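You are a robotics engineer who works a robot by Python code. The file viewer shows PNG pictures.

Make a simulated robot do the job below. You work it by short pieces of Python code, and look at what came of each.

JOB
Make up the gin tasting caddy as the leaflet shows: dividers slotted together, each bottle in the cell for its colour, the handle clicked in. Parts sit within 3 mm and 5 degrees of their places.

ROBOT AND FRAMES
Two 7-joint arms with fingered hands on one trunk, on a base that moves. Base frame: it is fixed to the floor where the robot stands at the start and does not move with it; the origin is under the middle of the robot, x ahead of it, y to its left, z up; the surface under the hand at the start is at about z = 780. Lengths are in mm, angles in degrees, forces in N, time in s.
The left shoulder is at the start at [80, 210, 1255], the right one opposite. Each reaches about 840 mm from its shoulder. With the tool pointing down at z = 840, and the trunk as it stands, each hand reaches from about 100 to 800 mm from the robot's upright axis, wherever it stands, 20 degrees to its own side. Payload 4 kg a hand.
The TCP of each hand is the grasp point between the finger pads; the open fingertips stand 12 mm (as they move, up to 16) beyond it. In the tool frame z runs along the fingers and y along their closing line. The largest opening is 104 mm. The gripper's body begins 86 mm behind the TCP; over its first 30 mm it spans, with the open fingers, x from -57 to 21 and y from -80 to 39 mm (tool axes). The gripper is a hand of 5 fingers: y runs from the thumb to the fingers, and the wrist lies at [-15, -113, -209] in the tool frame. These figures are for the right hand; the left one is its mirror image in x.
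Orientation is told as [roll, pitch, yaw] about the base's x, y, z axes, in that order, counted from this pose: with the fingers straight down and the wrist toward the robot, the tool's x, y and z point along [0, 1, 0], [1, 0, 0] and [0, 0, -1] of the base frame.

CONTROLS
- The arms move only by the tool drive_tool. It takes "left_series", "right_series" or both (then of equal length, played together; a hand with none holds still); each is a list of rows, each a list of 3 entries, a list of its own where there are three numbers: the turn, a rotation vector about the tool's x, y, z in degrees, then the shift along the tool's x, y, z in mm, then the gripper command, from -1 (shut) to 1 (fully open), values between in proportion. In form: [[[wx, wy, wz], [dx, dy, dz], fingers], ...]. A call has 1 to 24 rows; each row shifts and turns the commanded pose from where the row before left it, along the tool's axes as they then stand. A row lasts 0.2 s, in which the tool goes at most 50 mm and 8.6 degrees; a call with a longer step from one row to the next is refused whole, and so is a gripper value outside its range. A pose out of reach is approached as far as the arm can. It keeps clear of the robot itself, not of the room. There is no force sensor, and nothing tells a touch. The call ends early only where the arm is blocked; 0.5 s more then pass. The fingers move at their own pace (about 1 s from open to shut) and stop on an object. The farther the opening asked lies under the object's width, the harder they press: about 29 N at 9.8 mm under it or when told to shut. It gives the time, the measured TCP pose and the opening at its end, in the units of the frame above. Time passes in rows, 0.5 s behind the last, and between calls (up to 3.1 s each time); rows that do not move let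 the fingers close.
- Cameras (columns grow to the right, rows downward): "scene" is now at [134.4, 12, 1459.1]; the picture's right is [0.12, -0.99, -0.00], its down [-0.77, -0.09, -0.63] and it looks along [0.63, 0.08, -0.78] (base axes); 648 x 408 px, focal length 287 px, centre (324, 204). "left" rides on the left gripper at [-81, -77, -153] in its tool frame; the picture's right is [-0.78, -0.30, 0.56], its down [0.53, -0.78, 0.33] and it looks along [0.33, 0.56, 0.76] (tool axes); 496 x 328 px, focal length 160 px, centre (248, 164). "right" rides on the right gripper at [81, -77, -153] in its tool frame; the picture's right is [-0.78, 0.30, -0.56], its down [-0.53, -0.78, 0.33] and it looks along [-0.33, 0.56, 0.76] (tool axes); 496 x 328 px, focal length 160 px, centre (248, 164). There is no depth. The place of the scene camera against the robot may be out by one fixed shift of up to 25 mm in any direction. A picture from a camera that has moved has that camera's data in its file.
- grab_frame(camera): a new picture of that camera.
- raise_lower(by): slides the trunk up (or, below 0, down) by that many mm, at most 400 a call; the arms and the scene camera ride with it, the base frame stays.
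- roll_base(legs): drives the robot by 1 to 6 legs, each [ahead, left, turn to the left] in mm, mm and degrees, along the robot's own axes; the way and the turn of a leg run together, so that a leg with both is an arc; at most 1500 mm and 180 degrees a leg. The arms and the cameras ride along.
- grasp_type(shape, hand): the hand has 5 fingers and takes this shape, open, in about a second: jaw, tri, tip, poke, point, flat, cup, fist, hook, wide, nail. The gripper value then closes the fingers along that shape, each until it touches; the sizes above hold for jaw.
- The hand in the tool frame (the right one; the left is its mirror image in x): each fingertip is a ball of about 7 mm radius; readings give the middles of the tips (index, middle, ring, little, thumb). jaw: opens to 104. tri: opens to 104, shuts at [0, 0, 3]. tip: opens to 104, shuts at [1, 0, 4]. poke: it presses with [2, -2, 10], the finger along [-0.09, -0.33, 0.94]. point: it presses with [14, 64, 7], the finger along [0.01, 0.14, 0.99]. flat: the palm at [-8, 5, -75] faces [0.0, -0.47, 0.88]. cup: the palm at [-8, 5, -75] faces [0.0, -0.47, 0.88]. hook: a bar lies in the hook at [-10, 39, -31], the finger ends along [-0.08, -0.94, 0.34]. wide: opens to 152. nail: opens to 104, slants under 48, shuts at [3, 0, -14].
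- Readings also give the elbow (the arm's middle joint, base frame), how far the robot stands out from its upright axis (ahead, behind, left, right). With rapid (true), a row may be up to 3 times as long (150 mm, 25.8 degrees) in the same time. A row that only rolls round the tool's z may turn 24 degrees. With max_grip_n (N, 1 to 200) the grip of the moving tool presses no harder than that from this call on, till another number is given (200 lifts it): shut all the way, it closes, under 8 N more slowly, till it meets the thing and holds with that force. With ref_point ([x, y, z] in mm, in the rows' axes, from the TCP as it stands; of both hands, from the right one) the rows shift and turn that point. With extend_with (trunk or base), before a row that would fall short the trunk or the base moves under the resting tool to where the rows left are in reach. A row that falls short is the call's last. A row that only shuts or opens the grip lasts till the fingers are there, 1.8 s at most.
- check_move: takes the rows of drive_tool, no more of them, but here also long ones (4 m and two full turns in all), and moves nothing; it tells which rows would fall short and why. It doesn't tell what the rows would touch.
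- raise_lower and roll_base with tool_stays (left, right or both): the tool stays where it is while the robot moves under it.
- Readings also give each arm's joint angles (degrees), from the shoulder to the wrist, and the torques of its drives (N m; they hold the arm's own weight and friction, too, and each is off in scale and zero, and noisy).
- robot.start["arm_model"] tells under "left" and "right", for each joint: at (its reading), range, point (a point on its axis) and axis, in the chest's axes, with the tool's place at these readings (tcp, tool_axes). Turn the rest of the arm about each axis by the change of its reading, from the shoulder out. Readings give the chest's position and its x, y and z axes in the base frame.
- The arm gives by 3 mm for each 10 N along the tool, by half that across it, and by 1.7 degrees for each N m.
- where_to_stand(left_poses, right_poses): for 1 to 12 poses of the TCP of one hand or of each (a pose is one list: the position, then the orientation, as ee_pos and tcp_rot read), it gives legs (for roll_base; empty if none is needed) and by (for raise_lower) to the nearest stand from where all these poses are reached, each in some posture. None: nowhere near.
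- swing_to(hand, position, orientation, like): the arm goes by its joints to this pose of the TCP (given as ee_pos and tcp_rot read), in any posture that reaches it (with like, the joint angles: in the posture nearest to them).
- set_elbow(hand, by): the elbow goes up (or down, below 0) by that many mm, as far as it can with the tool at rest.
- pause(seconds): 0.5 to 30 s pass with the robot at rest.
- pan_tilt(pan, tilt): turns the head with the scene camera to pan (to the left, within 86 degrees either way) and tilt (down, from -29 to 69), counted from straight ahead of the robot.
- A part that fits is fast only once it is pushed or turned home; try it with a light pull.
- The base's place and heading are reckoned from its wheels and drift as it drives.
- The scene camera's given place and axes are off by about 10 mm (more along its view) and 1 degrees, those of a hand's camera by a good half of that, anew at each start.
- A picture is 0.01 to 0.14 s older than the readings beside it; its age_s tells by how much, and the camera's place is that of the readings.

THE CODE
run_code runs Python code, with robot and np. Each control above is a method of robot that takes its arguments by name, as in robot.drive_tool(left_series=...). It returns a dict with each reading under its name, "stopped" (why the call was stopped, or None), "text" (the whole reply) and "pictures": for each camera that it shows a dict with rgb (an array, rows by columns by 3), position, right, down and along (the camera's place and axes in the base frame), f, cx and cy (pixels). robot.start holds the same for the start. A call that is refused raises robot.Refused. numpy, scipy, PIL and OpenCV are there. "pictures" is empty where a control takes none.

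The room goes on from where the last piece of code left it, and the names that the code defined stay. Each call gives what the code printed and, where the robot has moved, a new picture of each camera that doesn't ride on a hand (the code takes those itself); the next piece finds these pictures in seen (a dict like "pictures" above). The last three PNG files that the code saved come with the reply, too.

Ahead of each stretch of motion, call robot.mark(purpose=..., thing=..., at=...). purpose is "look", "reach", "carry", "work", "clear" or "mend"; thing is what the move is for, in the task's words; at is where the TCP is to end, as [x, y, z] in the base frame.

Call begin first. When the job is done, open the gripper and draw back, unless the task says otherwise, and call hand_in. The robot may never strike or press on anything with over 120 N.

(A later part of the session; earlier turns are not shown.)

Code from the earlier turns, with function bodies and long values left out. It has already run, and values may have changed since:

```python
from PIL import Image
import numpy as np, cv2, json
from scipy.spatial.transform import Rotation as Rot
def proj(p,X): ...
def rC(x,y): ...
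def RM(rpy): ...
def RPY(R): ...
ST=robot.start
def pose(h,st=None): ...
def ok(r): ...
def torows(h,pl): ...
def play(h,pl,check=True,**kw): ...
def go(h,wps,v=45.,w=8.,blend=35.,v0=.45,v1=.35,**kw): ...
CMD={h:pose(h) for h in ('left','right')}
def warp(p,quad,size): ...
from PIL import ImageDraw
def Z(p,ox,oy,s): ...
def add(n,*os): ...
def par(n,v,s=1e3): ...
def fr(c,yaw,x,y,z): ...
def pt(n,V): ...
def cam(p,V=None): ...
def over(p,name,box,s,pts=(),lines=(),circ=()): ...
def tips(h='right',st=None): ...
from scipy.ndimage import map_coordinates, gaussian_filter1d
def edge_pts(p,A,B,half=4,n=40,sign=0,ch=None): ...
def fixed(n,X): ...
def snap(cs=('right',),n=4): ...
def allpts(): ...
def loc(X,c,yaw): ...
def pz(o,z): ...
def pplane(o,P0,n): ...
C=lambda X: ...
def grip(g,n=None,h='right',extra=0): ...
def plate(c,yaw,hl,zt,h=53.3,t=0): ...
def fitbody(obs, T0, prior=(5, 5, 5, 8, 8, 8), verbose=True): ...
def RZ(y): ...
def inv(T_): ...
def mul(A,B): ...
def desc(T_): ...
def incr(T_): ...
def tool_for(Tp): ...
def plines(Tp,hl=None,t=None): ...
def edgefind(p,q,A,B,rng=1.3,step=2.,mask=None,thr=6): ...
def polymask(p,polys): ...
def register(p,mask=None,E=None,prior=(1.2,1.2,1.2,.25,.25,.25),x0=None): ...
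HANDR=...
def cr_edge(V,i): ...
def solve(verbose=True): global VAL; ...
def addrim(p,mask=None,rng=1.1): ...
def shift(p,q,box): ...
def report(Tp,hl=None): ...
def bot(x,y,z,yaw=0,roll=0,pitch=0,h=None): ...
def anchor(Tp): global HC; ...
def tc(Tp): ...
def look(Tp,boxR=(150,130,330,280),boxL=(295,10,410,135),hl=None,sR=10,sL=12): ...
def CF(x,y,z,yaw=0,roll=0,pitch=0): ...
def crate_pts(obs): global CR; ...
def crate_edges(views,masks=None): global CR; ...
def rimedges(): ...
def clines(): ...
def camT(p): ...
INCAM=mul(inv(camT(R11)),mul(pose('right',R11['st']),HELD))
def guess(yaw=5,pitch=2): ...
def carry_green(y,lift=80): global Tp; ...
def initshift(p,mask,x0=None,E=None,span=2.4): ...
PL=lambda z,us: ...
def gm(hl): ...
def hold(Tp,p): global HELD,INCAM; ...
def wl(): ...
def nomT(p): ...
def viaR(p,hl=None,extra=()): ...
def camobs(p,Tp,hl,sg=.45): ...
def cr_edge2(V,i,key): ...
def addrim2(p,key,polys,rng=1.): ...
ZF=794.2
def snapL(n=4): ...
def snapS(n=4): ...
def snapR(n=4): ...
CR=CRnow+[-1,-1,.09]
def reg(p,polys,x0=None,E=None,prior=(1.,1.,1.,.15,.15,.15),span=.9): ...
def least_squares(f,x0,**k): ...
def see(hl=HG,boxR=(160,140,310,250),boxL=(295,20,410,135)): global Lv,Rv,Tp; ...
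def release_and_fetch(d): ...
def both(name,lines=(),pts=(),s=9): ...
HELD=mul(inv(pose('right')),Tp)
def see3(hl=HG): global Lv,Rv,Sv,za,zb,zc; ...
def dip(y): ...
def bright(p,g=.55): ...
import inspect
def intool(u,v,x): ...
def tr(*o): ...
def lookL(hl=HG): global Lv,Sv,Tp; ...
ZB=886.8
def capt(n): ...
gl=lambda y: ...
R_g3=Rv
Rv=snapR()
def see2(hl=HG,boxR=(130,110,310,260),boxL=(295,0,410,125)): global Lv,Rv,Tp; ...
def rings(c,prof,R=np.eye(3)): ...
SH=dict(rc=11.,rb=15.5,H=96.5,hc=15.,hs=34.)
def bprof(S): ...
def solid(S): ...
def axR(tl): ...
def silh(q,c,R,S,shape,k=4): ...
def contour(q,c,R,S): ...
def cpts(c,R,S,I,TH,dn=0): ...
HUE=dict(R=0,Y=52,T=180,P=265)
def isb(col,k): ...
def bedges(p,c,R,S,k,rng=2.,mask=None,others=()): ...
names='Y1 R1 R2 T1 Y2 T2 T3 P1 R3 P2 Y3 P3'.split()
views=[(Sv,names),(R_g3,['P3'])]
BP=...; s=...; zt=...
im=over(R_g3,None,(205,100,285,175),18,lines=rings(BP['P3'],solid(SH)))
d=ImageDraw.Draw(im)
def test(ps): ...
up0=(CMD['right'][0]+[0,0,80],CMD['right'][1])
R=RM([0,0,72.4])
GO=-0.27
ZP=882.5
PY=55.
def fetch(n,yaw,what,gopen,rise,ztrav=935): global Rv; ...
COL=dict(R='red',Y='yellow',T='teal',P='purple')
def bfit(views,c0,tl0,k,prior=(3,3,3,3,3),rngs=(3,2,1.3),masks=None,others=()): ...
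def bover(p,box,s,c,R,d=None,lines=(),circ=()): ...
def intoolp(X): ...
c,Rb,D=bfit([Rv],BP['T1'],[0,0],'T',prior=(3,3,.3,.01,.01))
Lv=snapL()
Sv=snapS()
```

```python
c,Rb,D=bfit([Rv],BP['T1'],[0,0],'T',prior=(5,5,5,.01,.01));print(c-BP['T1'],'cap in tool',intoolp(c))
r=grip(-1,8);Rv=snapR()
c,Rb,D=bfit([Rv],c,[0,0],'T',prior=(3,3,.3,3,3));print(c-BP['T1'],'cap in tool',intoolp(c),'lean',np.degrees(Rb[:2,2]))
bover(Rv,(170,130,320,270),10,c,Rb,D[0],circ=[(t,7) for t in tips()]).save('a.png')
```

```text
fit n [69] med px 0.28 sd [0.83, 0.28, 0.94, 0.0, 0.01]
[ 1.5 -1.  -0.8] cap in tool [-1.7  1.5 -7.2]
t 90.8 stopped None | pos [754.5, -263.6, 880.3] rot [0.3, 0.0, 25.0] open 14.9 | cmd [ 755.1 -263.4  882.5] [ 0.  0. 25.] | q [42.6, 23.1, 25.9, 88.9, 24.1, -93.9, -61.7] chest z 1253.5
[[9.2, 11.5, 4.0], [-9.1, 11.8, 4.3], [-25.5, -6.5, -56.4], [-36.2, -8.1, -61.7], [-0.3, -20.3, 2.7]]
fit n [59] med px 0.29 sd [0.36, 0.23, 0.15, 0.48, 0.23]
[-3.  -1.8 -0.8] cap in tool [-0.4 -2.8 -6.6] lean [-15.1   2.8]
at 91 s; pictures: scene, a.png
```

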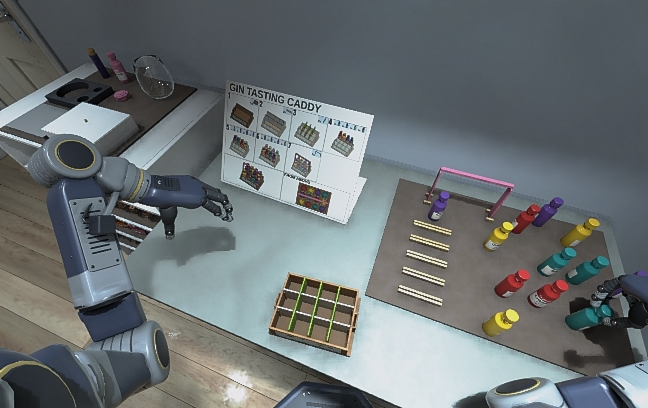

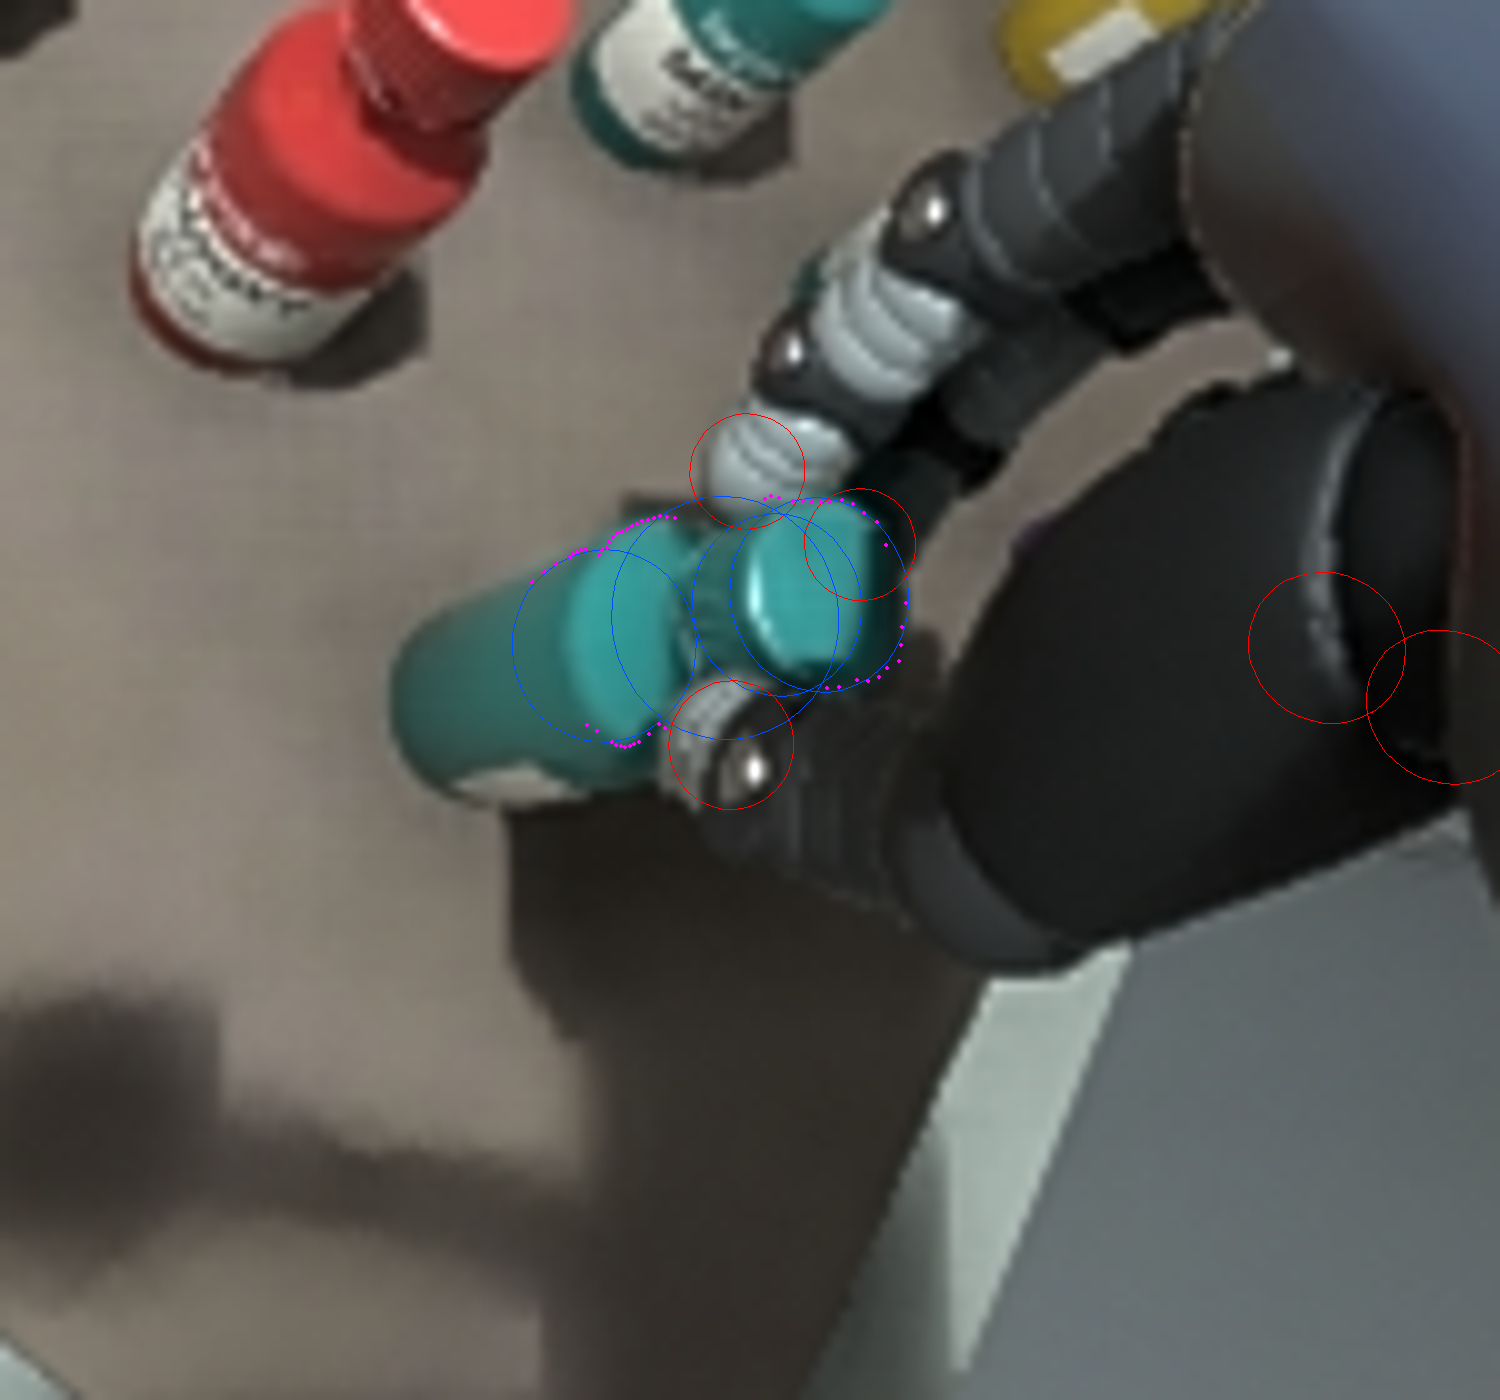

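```python
SH.update(rc=11.,rb=16.,H=99.)
def contour2(q,c,R,S):
    C=R.T@(q['position']-c);rho=np.hypot(C[0],C[1]);ph=np.arctan2(C[1],C[0]);o=[]
    for r_,zs in((S['rc'],np.linspace(-2.5,-S['hc']+2,6)),(S['rb'],np.linspace(-S['hs']-3,-S['H']+3,24))):
        for z in zs:
            for sg in(1,-1): o.append((z,r_,0,ph+sg*np.arccos(r_/rho)))
    for r_,z,e,sg,n in((S['rc']-1.2,-1.2,1.2,1,30),(S['rb']-2,-S['H']+2,2,-1,48)):
        for th in np.linspace(0,2*np.pi,n,endpoint=False):
            a=np.arctan(-(rho*np.cos(th)-r_-e)/(C[2]-z))
            if a*sg>0: o.append((z+e*np.sin(a),r_+e*np.cos(a),a,ph+th))
    return np.array(o)
def cp2(c,R,P,dn=0):
    r_=P[:,1]+dn*np.cos(P[:,2]);return c+np.c_[r_*np.cos(P[:,3]),r_*np.sin(P[:,3]),P[:,0]+dn*np.sin(P[:,2])]@R.T
def bsat(col,k):
    h=cv2.cvtColor(np.float32(np.clip(col,0,255)/255.)[None],cv2.COLOR_RGB2HSV)[0];d=np.abs((h[:,0]-HUE[k]+180)%360-180)
    return h[:,1]*np.clip(1.5-d/dict(R=14,Y=13,T=26,P=32)[k],0,1)*np.clip(h[:,2]/.12,0,1)
def bedges(p,c,R,S,k,rng=2.,mask=None,others=()):
    q=cam(p);img=p['rgb'].astype(np.float32);P=contour2(q,c,R,S);U=proj(q,cp2(c,R,P));N=proj(q,cp2(c,R,P,.2))-U;N/=np.linalg.norm(N,axis=1)[:,None]
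    m=silh(q,c,R,S,img.shape)
    for o in others: m|=silh(q,o,np.eye(3),S,img.shape)
    keep=[];M=[];s=np.arange(-rng,rng+.01,.1)
    for j,(u,n) in enumerate(zip(U,N)):
        if not(5<u[0]<img.shape[1]-5 and 5<u[1]<img.shape[0]-5): continue
        if any(m[int((u[1]+t*n[1])*4),int((u[0]+t*n[0])*4)] for t in(.8,1.8)): continue
        if mask is not None and mask[int(u[1]),int(u[0])]: continue
        sm=lambda s_:np.stack([map_coordinates(img[...,ch],[u[1]+s_*n[1]-.5,u[0]+s_*n[0]-.5],order=1) for ch in range(3)],1)
        g=np.linalg.norm(sm(s+.6)-sm(s-.6),axis=1);a,b=sm(s-1.5),sm(s+1.5);sa,sb=bsat(a,k),bsat(b,k)
        good=(sa>dict(R=.35,Y=.4,T=.2,P=.18)[k])&(sb<.6*sa)
        if not good.any(): continue
        i=np.argmax(g*good)
        if i in(0,len(s)-1) or g[i]<10: continue
        ss=s[i]+np.arange(-1.5,1.51,.1);v=(sm(ss)-b[i])@(a[i]-b[i])/((a[i]-b[i])@(a[i]-b[i]))
        keep.append(j);M.append(u+n*(ss[0]-.05+.1*np.clip(v,0,1).sum()))
    return P[keep],None,N[keep],np.array(M).reshape(-1,2)
def bfit(views,c0,tl0,k,prior=(3,3,3,3,3),rngs=(3,2,1.3),masks=None,others=None):
    x0=np.r_[c0,tl0];x=x0.copy();masks=masks or [None]*len(views);qs=[cam(p) for p in views];others=others or [()]*len(views)
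    for rng in rngs:
        D=[bedges(p,x[:3],axR(x[3:]),SH,k,rng,mask=m,others=o) for p,m,o in zip(views,masks,others)]
        def f(x): return np.r_[np.concatenate([((proj(q,cp2(x[:3],axR(x[3:]),P))-M)*N).sum(1)/.5 if len(P) else [] for q,(P,_,N,M) in zip(qs,D)]),2*(x-x0)/np.array(prior)]
        s=least_squares(f,x,loss='soft_l1');x=s.x
    print('fit n',[len(d[0]) for d in D],'foot pts',[int((d[0][:,2]<0).sum()) for d in D],'med px %.2f'%(np.median(np.abs(s.fun[:-5]))*.5),'sd',np.sqrt(np.diag(np.linalg.inv(s.jac.T@s.jac))).round(2).tolist())
    return x[:3],axR(x[3:]),D
def tipmask(p,r_=8.):
    q=cam(p);m=np.zeros(p['rgb'].shape[:2],np.uint8);T=tips();R=pose('right')[1]
    for X in [T[4],T[4]+R@[0,-7,-18]]:
        u=proj(q,X)[0];cv2.circle(m,(int(u[0]),int(u[1])),int(round(r_*p['f']/((X-q['position'])@q['along'])))+2,1,-1)
    return m>0
p0,R0=pose('right')
c,Rb,D=bfit([Rv],p0+R0@[-.4,-2.8,-7.5],(R0@[.8,-2.4,0])[:2],'T',prior=(2,2,.5,2,2),masks=[tipmask(Rv)]);print(c-BP['T1'],'cap in tool',intoolp(c),'lean',np.degrees(Rb[:2,2]),'foot',intoolp(c-Rb[:,2]*SH['H']))
bover(Rv,(190,160,290,230),16,c,Rb,D[0],circ=[(t,7) for t in tips()]).save('a.png')
```

```text
fit n [61] foot pts [15] med px 0.19 sd [0.46, 0.28, 0.29, 0.33, 0.24]
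[-2.8 -2.2  0.2] cap in tool [-0.9 -2.8 -7.6] lean [-1.5 -0.7] foot [-1.3  0.1 91.3]
at 91 s; pictures: a.png
```

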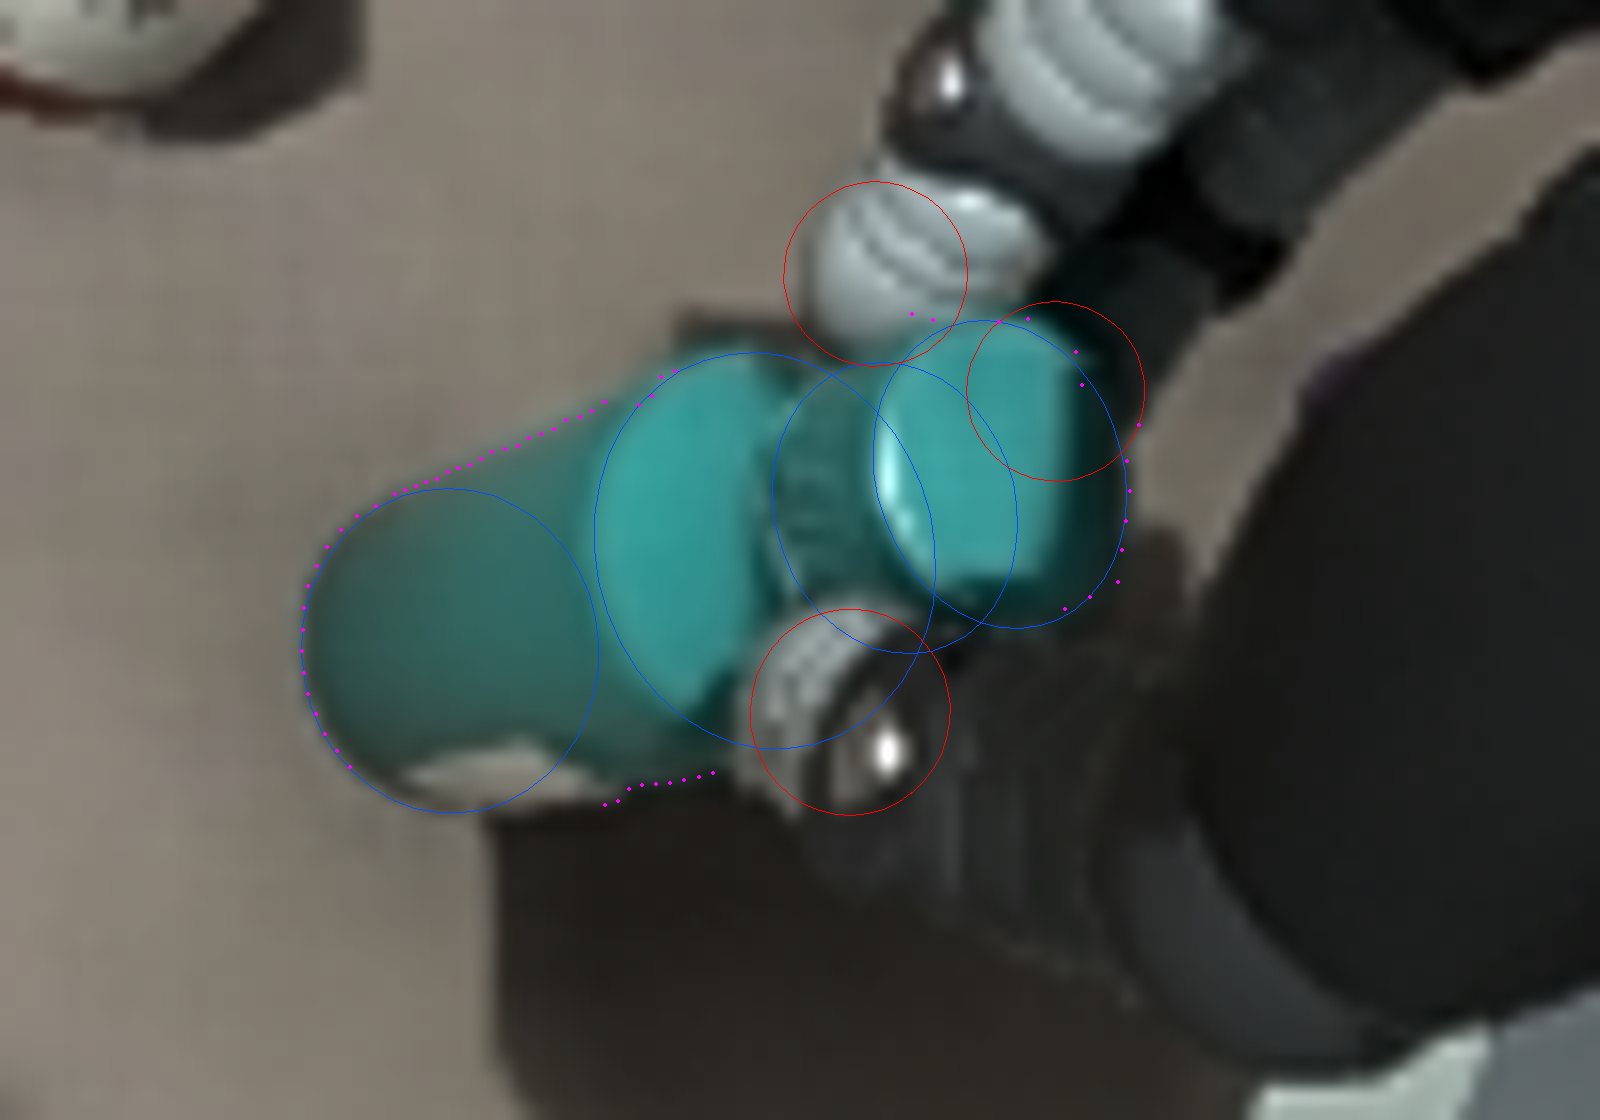

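```python
CELL=lambda x,y:(x*1.005,y*1.003)
PLACED={}
def bpose(c,Rb):
    yaw=RPY(CMD['right'][1])[2];return c-Rb[:,2]*SH['H'],Rb@RZ(yaw)
def bhold(c,Rb):
    global INCAM,HELD
    T_=bpose(c,Rb);anchor(T_);INCAM=mul(inv(camT(Rv)),T_);HELD=mul(inv(pose('right')),T_)
def cellT(cell,z,yaw=None):
    x,y=CELL(*cell);return CF(x,y,z,PY if yaw is None else yaw)
def carry(n,cell,zc=912,zh=857):
    T0=mul(CMD['right'],HC)
    robot.mark(purpose='carry',thing=COL[n[0]]+' bottle',at=list(map(float,tc(cellT(cell,ZF))[0])))
    go('right',[(CMD['right'][0]+[0,0,910-T0[0][2]],None,None,32),tc(cellT(cell,zc))+(None,45),tc(cellT(cell,zh))+(None,20)],blend=19,w=8.3)
def bsee(n,cell,show=True,regR=True):
    global Rv,Lv,Sv,cB,RbB
    Rv=snapR();Lv=snapL();Sv=snapS()
    Tb=mul(camT(Rv),INCAM);c=Tb[0]+Tb[1][:,2]*SH['H'];oth=list(PLACED.values())
    if regR:
        hull=lambda c_,R_:cv2.convexHull(np.float32(np.vstack([proj(cam(Rv),x) for x in rings(c_,solid(SH),R_)])))[:,0]
        reg(Rv,[HANDR,hull(c,Tb[1])]+[hull(o,np.eye(3)) for o in oth],span=1.8)
        Tb=mul(camT(Rv),INCAM);c=Tb[0]+Tb[1][:,2]*SH['H']
    cB,RbB,D=bfit([Rv,Lv,Sv],c,np.degrees(Tb[1][:2,2]),n[0],prior=(1.5,1.5,1.5,3,3),masks=[tipmask(Rv),None,None],others=[oth,(),oth])
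    f=loc(cB-RbB[:,2]*SH['H'],CR,CR[2]);t=loc(cB,CR,CR[2])
    print('foot off',(f[:2]-CELL(*cell)).round(1),'z %.1f'%f[2],'top off',(t[:2]-CELL(*cell)).round(1),'| cap in tool',intoolp(cB))
    if show:
        u=proj(cam(Lv),[cB-RbB[:,2]*50])[0].astype(int);v=proj(cam(Sv),[cB-RbB[:,2]*50])[0].astype(int)
        A=bover(Rv,(170,150,290,260),7,cB,RbB,D[0],lines=clines());B=bover(Lv,(u[0]-35,u[1]-45,u[0]+35,u[1]+65),7,cB,RbB,D[1],lines=clines());C=bover(Sv,(v[0]-30,v[1]-45,v[0]+30,v[1]+65),7,cB,RbB,D[2],lines=clines())
        Image.fromarray(np.hstack([np.array(A),np.array(B),np.array(C)])).save('a.png')
bhold(c,Rb);carry('T1',(40,-60),zc=890);print(ST['right_fingertips'])
bsee('T1',(40,-60))
```

```text
t 94.9 stopped None | pos [521.9, 183.3, 951.1] rot [0.2, 1.3, 72.4] open 14.7 | cmd [522.7 184.7 950.5] [-0.   1.6 72.4] | q [4.4, 8.7, -33.4, 123.0, 14.2, -95.1, -10.3] chest z 1254.8
[[7.6, 11.4, 4.3], [-8.8, 11.3, 4.0], [-24.1, -5.1, -66.3], [-36.7, -6.0, -69.2], [-0.3, -18.8, 2.6]]
reg [-0.09, 0.3, -0.43, -0.03, -0.03, 0.01] [(19, 0.04), (29, -0.09), (52, -0.06), (34, 0.04), (17, -0.06), (41, 0.01), (52, 0.09), (26, -0.26)]
fit n [32, 65, 31] foot pts [1, 17, 0] med px 0.26 sd [0.3, 0.22, 0.32, 0.31, 0.25]
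foot off [-1.5  0. ] z 859.0 top off [0.  1.4] | cap in tool [-0.4 -0.7 -6.9]
at 95 s; pictures: scene, a.png
```

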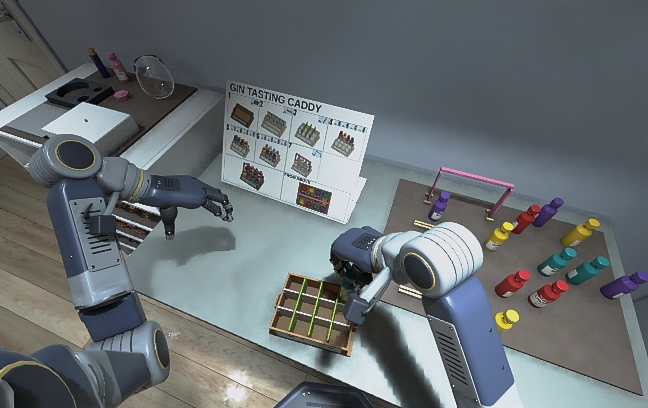

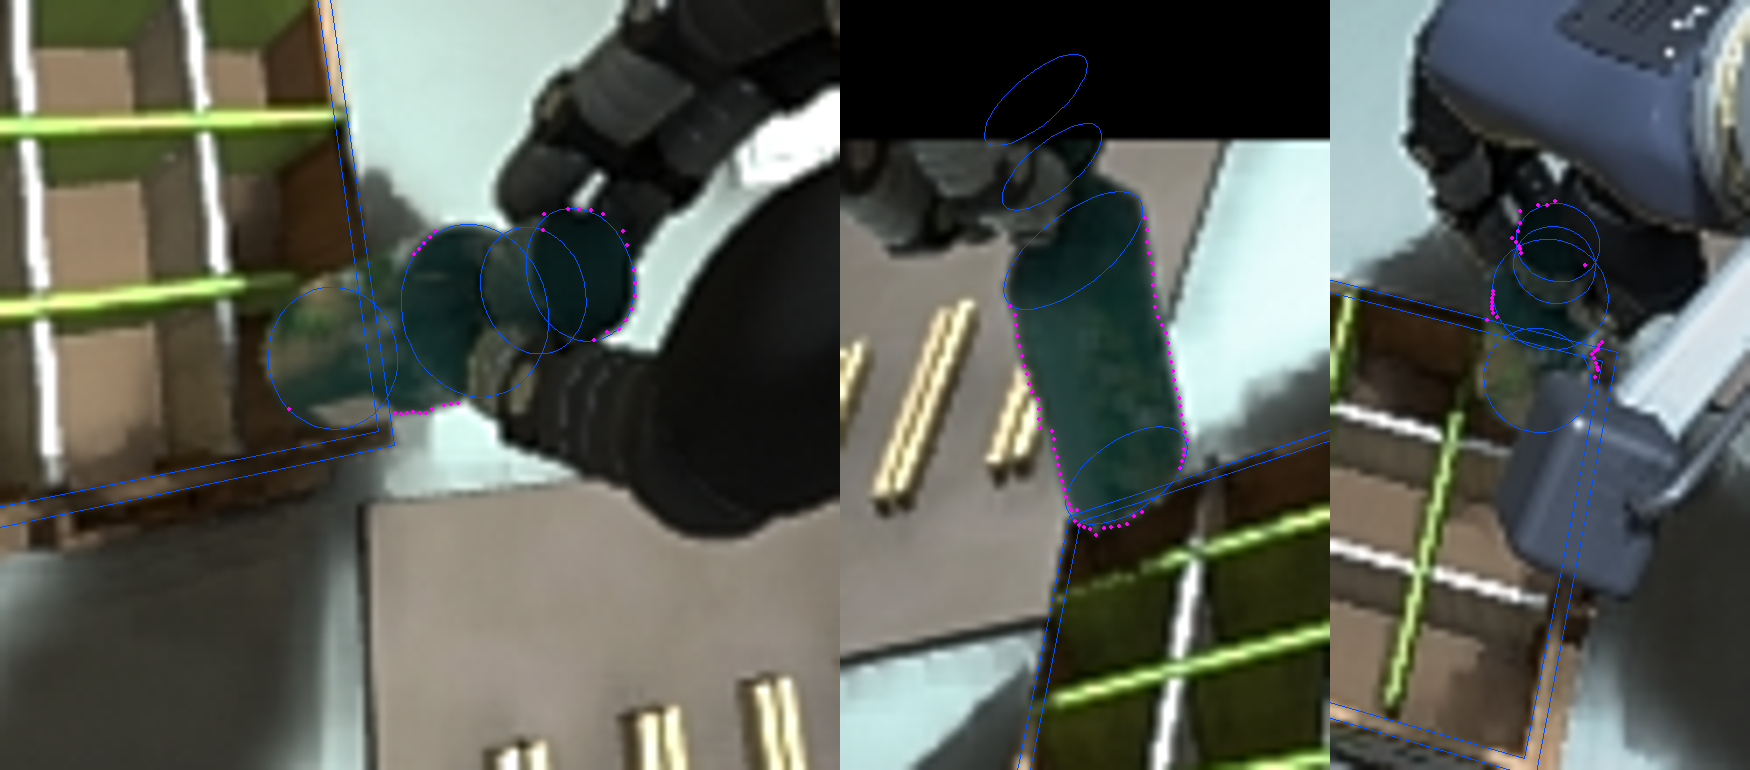

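```python
im=over(Rv,None,(195,165,275,225),22);a=np.array(im)/255.;im=Image.fromarray(np.uint8(255*a**.6));d=ImageDraw.Draw(im)
P=contour2(cam(Rv),cB,RbB,SH)
for u in proj(cam(Rv),cp2(cB,RbB,P)): x_,y_=(u-[195,165])*22;d.ellipse([x_-2,y_-2,x_+2,y_+2],fill=(255,0,255))
im.save('a.png')
```

```text
at 95 s; pictures: a.png
```

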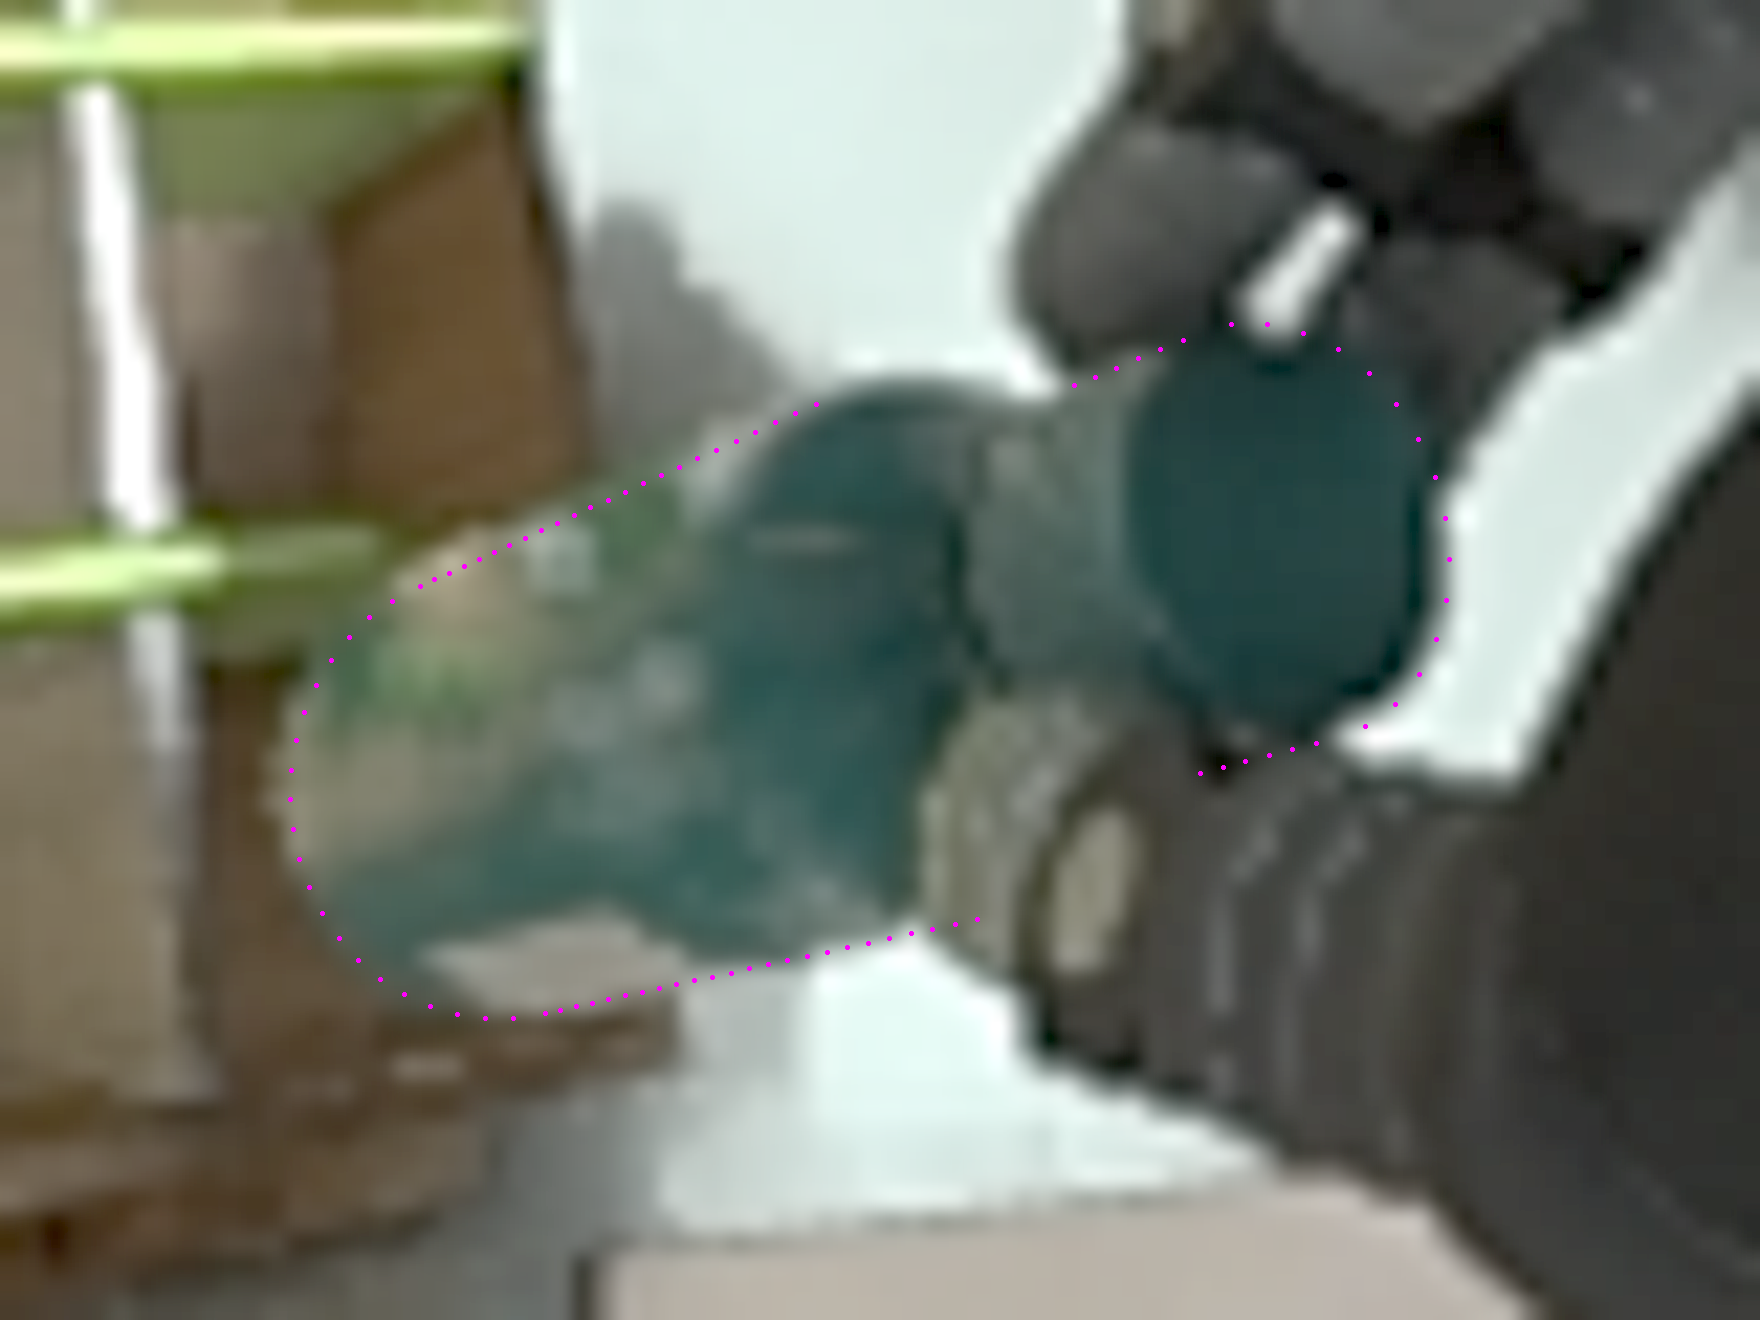

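```python
src=inspect.getsource(bedges).replace("mask=None,others=()):","mask=None,others=(),free=False):").replace("        if not good.any()","        if free and P[j,0]<-20 and not good.any(): good=(np.abs(s)<1.)&(g>18)\n        if not good.any()")
exec(src)
src2=inspect.getsource(bfit).replace("mask=m,others=o)","mask=m,others=o,free=(rng<1.5 and p is views[0]))").replace("rngs=(3,2,1.3)","rngs=(3,2,1.3,1.3)");exec(src2)
bsee('T1',(40,-60),show=False)
def put(n,cell,zend=None):
    bhold(cB,RbB)
    go('right',[tc(cellT(cell,850.5))+(None,9),tc(cellT(cell,838))+(None,10),tc(cellT(cell,ZF+8))+(None,18),tc(cellT(cell,zend or ZF))+(None,8)],blend=2,w=3)
def cview(name='b.png',extra=()):
    global Lv,Sv
    Lv=snapL();Sv=snapS();L=sum([rings(o,[(-1,11)]) for o in list(PLACED.values())+list(extra)],[])
    A=over(Lv,None,(285,0,405,135),8,lines=L+clines());B=over(Sv,None,(258,235,378,370),8,lines=L+clines())
    Image.fromarray(np.hstack([np.array(A),np.array(B)])).save(name)
nomtop=lambda cell:cellT(cell,ZF+SH['H'])[0]
put('T1',(40,-60));print(ST['right_fingertips'])
cview(extra=[nomtop((40,-60))]);Rv=snapR();Tb=mul(camT(Rv),INCAM);bover(Rv,(170,150,290,260),12,Tb[0]+Tb[1][:,2]*99,Tb[1],lines=clines()).save('a.png')
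```

```text
reg [-0.09, 0.31, -0.46, -0.02, -0.03, -0.01] [(19, 0.04), (29, -0.09), (52, -0.09), (34, 0.04), (17, -0.07), (41, 0.03), (52, 0.08), (27, -0.06)]
fit n [72, 61, 31] foot pts [17, 14, 0] med px 0.28 sd [0.28, 0.21, 0.27, 0.24, 0.2]
foot off [-2.1  0.7] z 858.7 top off [0.3 1.3] | cap in tool [-0.7 -0.6 -6.6]
t 96.8 stopped None | pos [522.9, 184.3, 886.8] rot [-0.9, 0.2, 72.4] open 13.8 | cmd [523.  183.5 886. ] [-1.   0.6 72.4] | q [6.2, -3.7, -31.9, 117.4, 10.0, -79.3, -20.3] chest z 1254.8
[[9.2, 11.0, 3.9], [-8.8, 11.3, 4.0], [-24.1, -5.1, -66.3], [-36.7, -6.0, -69.2], [-0.3, -18.8, 2.6]]
at 97 s; pictures: scene, b.png, a.png
```

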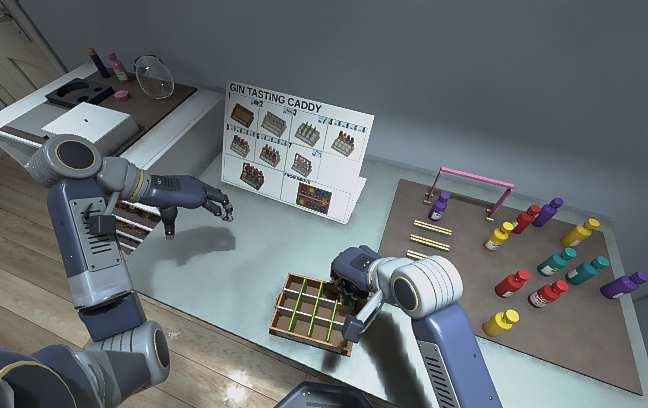

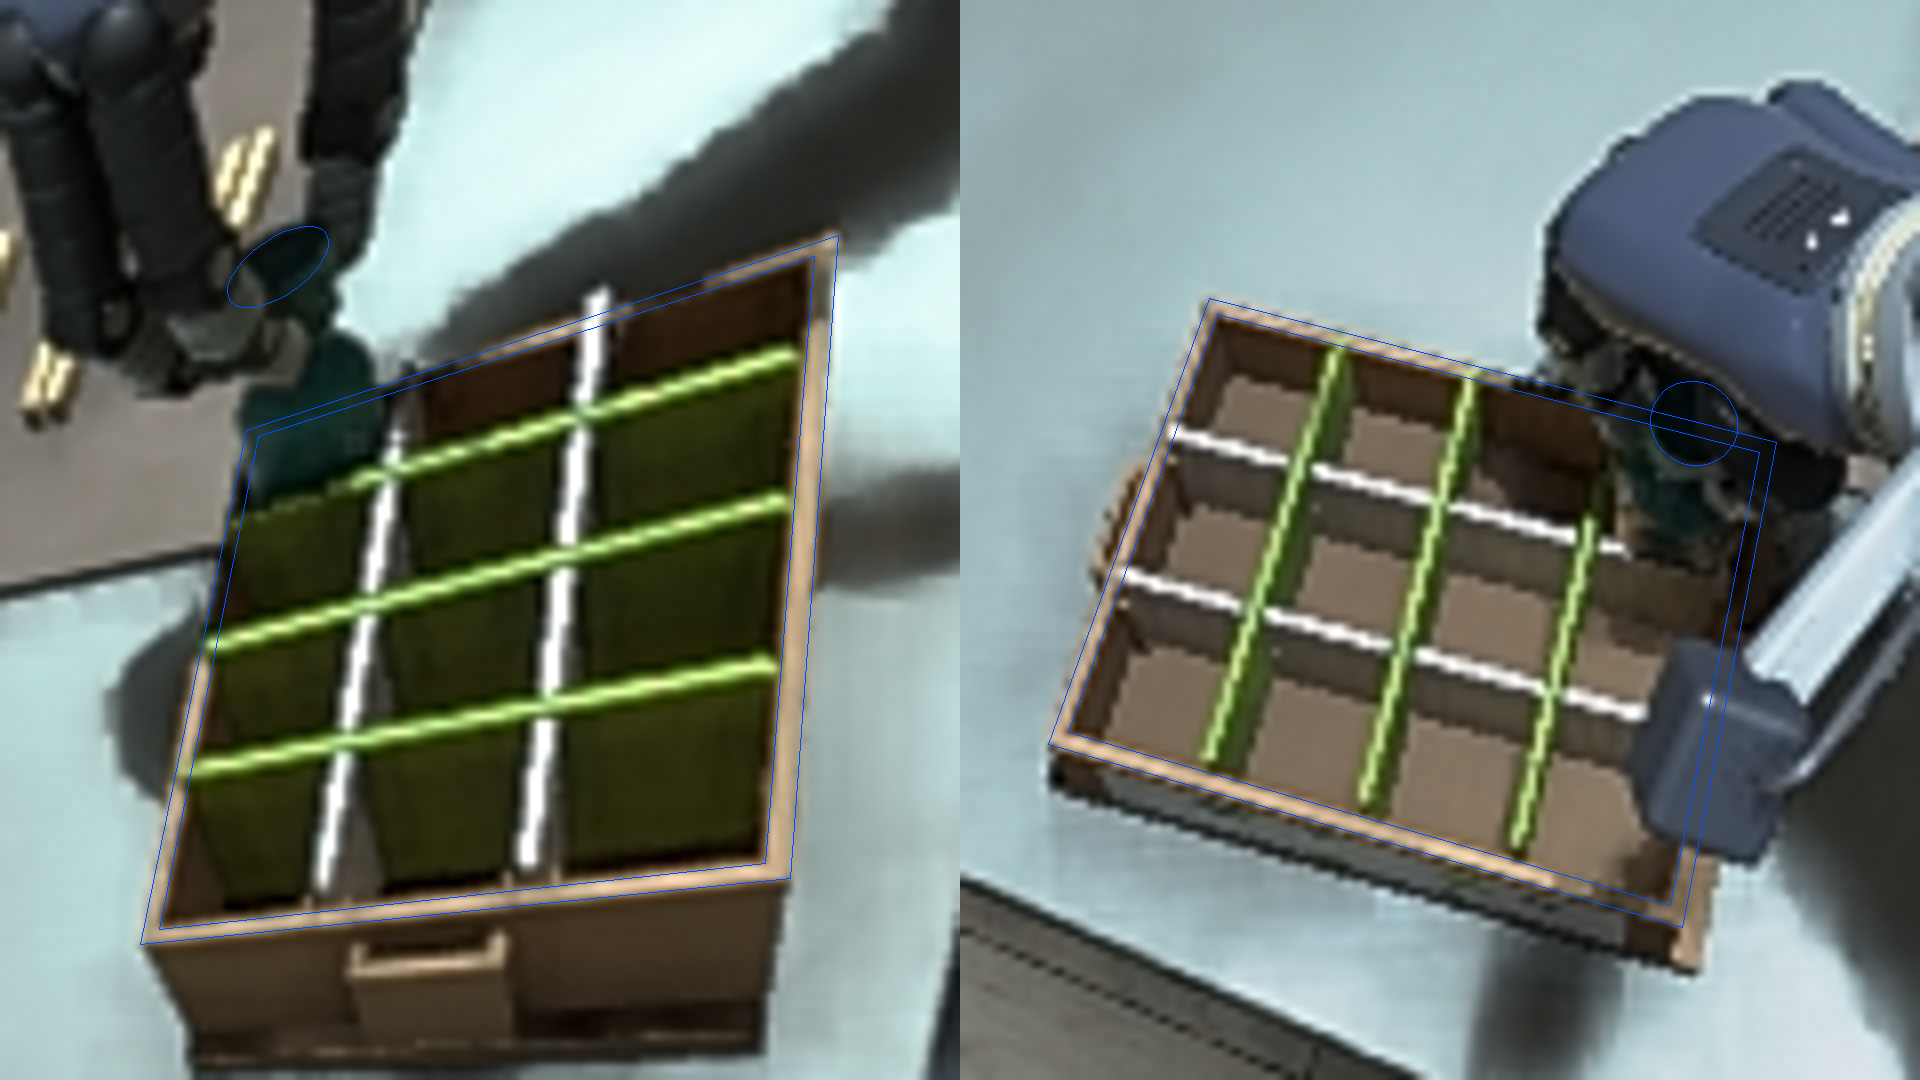

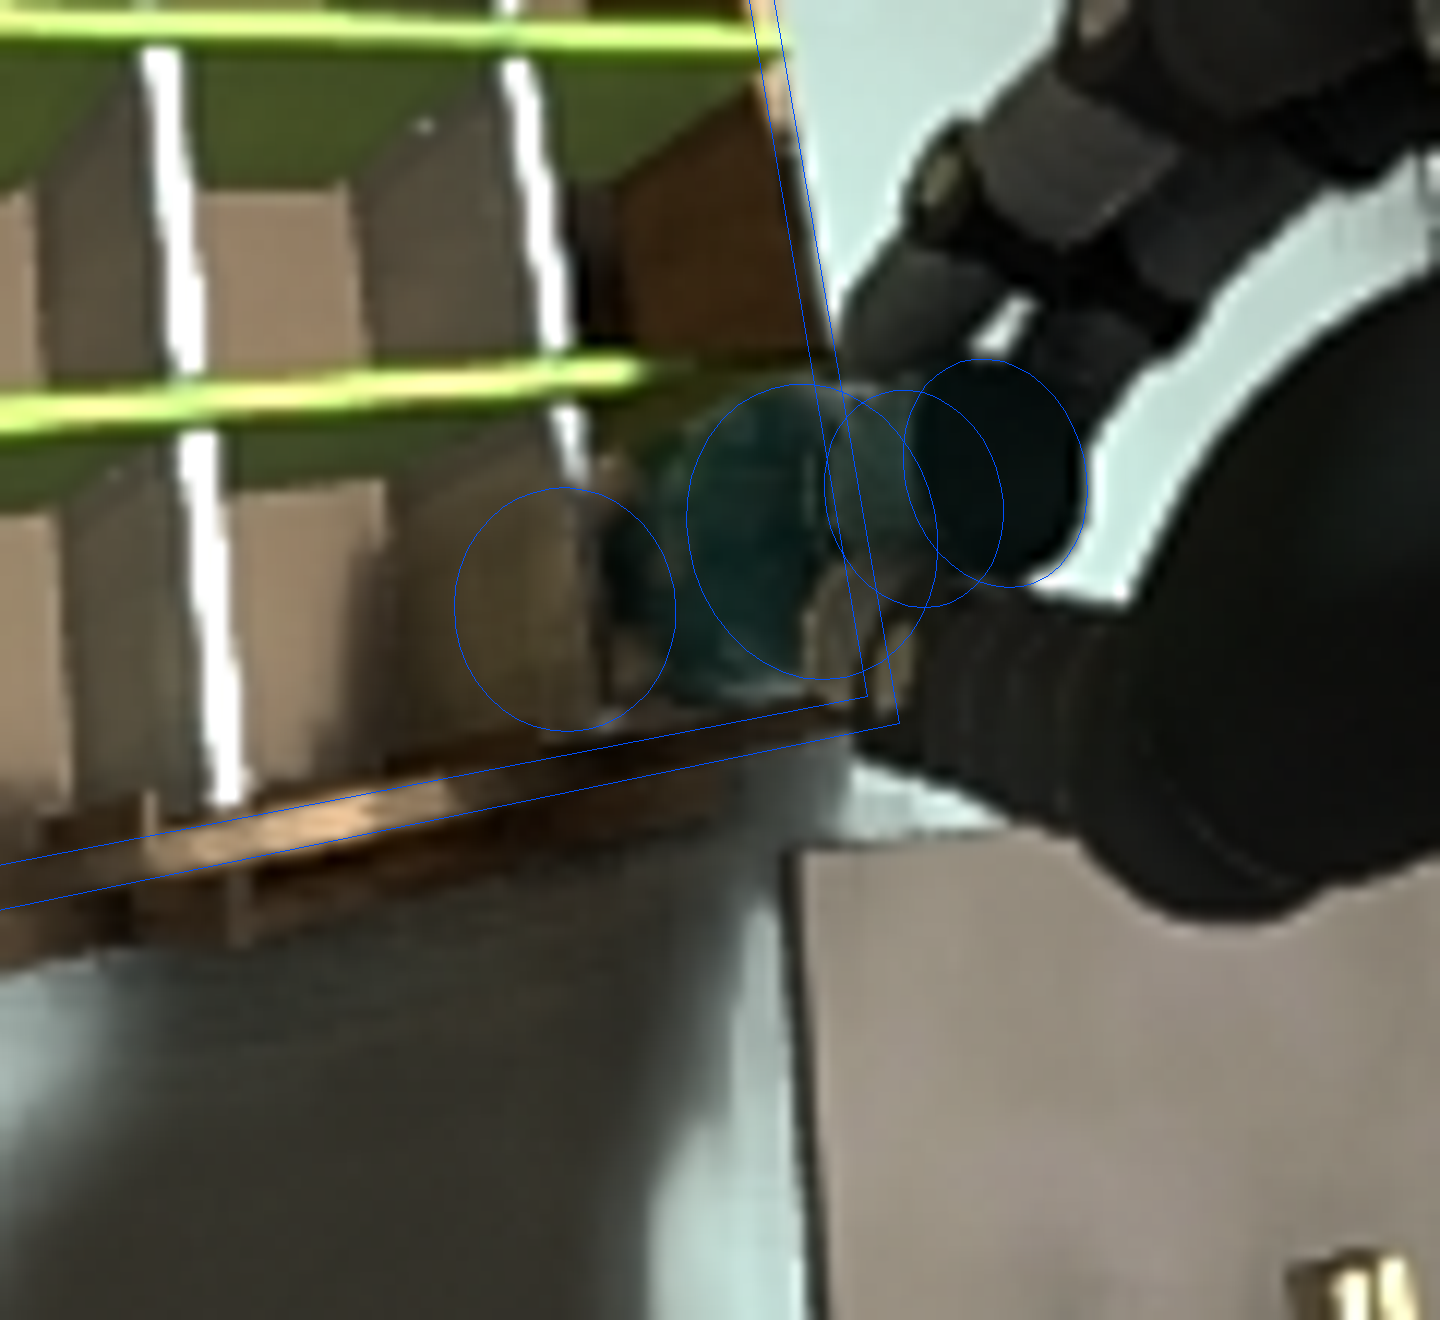

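```python
ZP=884.5
def fetch(n,yaw,what,gopen=-0.42,rise=42,ztrav=935,dy=2.,pitch=0):
    global Rv,cB,RbB
    robot.mark(purpose='clear',thing=what,at=list(map(float,CMD['right'][0]+[0,0,rise])))
    grip(gopen)
    R=RM([0,pitch,yaw]);g_=np.r_[BP[n][:2],ZP]+R@[0,dy,0]
    robot.mark(purpose='reach',thing=COL[n[0]]+' bottle',at=list(map(float,g_)))
    go('right',[(CMD['right'][0]+[0,0,rise*.5],None,None,20),(CMD['right'][0]+[0,0,rise],None,None,30),(np.r_[g_[:2],ztrav],R,GO),(g_,R,None,20)],blend=22,w=8.3)
    Rv=snapR();cB,RbB,D=bfit([Rv],BP[n],[0,0],n[0],prior=(3,3,1,.01,.01),masks=[tipmask(Rv)]);print('moved',cB-BP[n],'cap in tool',intoolp(cB))
    bover(Rv,(170,140,300,250),7,cB,RbB,D[0],circ=[(t,7) for t in tips()]).save('a.png')
def placed(n,cell):
    global Lv,Sv
    Lv=snapL();Sv=snapS();oth=[v for k,v in PLACED.items() if k!=cell]
    c,Rb,D=bfit([Lv,Sv],nomtop(cell),[0,0],n[0],prior=(3,3,2,.01,.01),others=[(),oth],rngs=(2.5,1.6,1.6));PLACED[cell]=c
    t=loc(c,CR,CR[2]);print(n,cell,'stands off',(t[:2]-CELL(*cell)).round(1),'top z %.1f'%t[2]);cview()
fetch('P1',15,'teal bottle');placed('T1',(40,-60))
```

```text
t 98.3 stopped None | pos [522.8, 182.9, 887.5] rot [-0.9, 0.2, 72.4] open 30.9 | cmd [523.  183.5 886. ] [-1.   0.6 72.4] | q [6.1, -3.7, -31.9, 117.4, 10.0, -79.4, -20.2] chest z 1254.8
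[[9.0, 21.6, 3.7], [-9.6, 23.0, 3.4], [-24.7, -6.5, -57.0], [-36.4, -8.8, -62.9], [-0.2, -23.3, 2.5]]
t 103.3 stopped None | pos [878.0, -327.1, 884.9] rot [-0.1, 0.0, 15.1] open 36.9 | cmd [ 877.5 -326.6  884.5] [ 0.  0. 15.] | q [54.9, 43.5, 7.3, 56.9, 23.4, -76.0, -51.1] chest z 1255.4
fit n [91] foot pts [20] med px 0.13 sd [0.27, 0.17, 0.43, 0.0, 0.0]
moved [-0.9  0.9  0.2] cap in tool [ 1.7 -2.9 -3. ]
fit n [40, 54] foot pts [0, 0] med px 0.38 sd [0.25, 0.22, 0.4, 0.01, 0.01]
T1 (40, -60) stands off [ 0.6 -1.7] top z 890.7
at 103 s; pictures: scene, a.png, b.png
```

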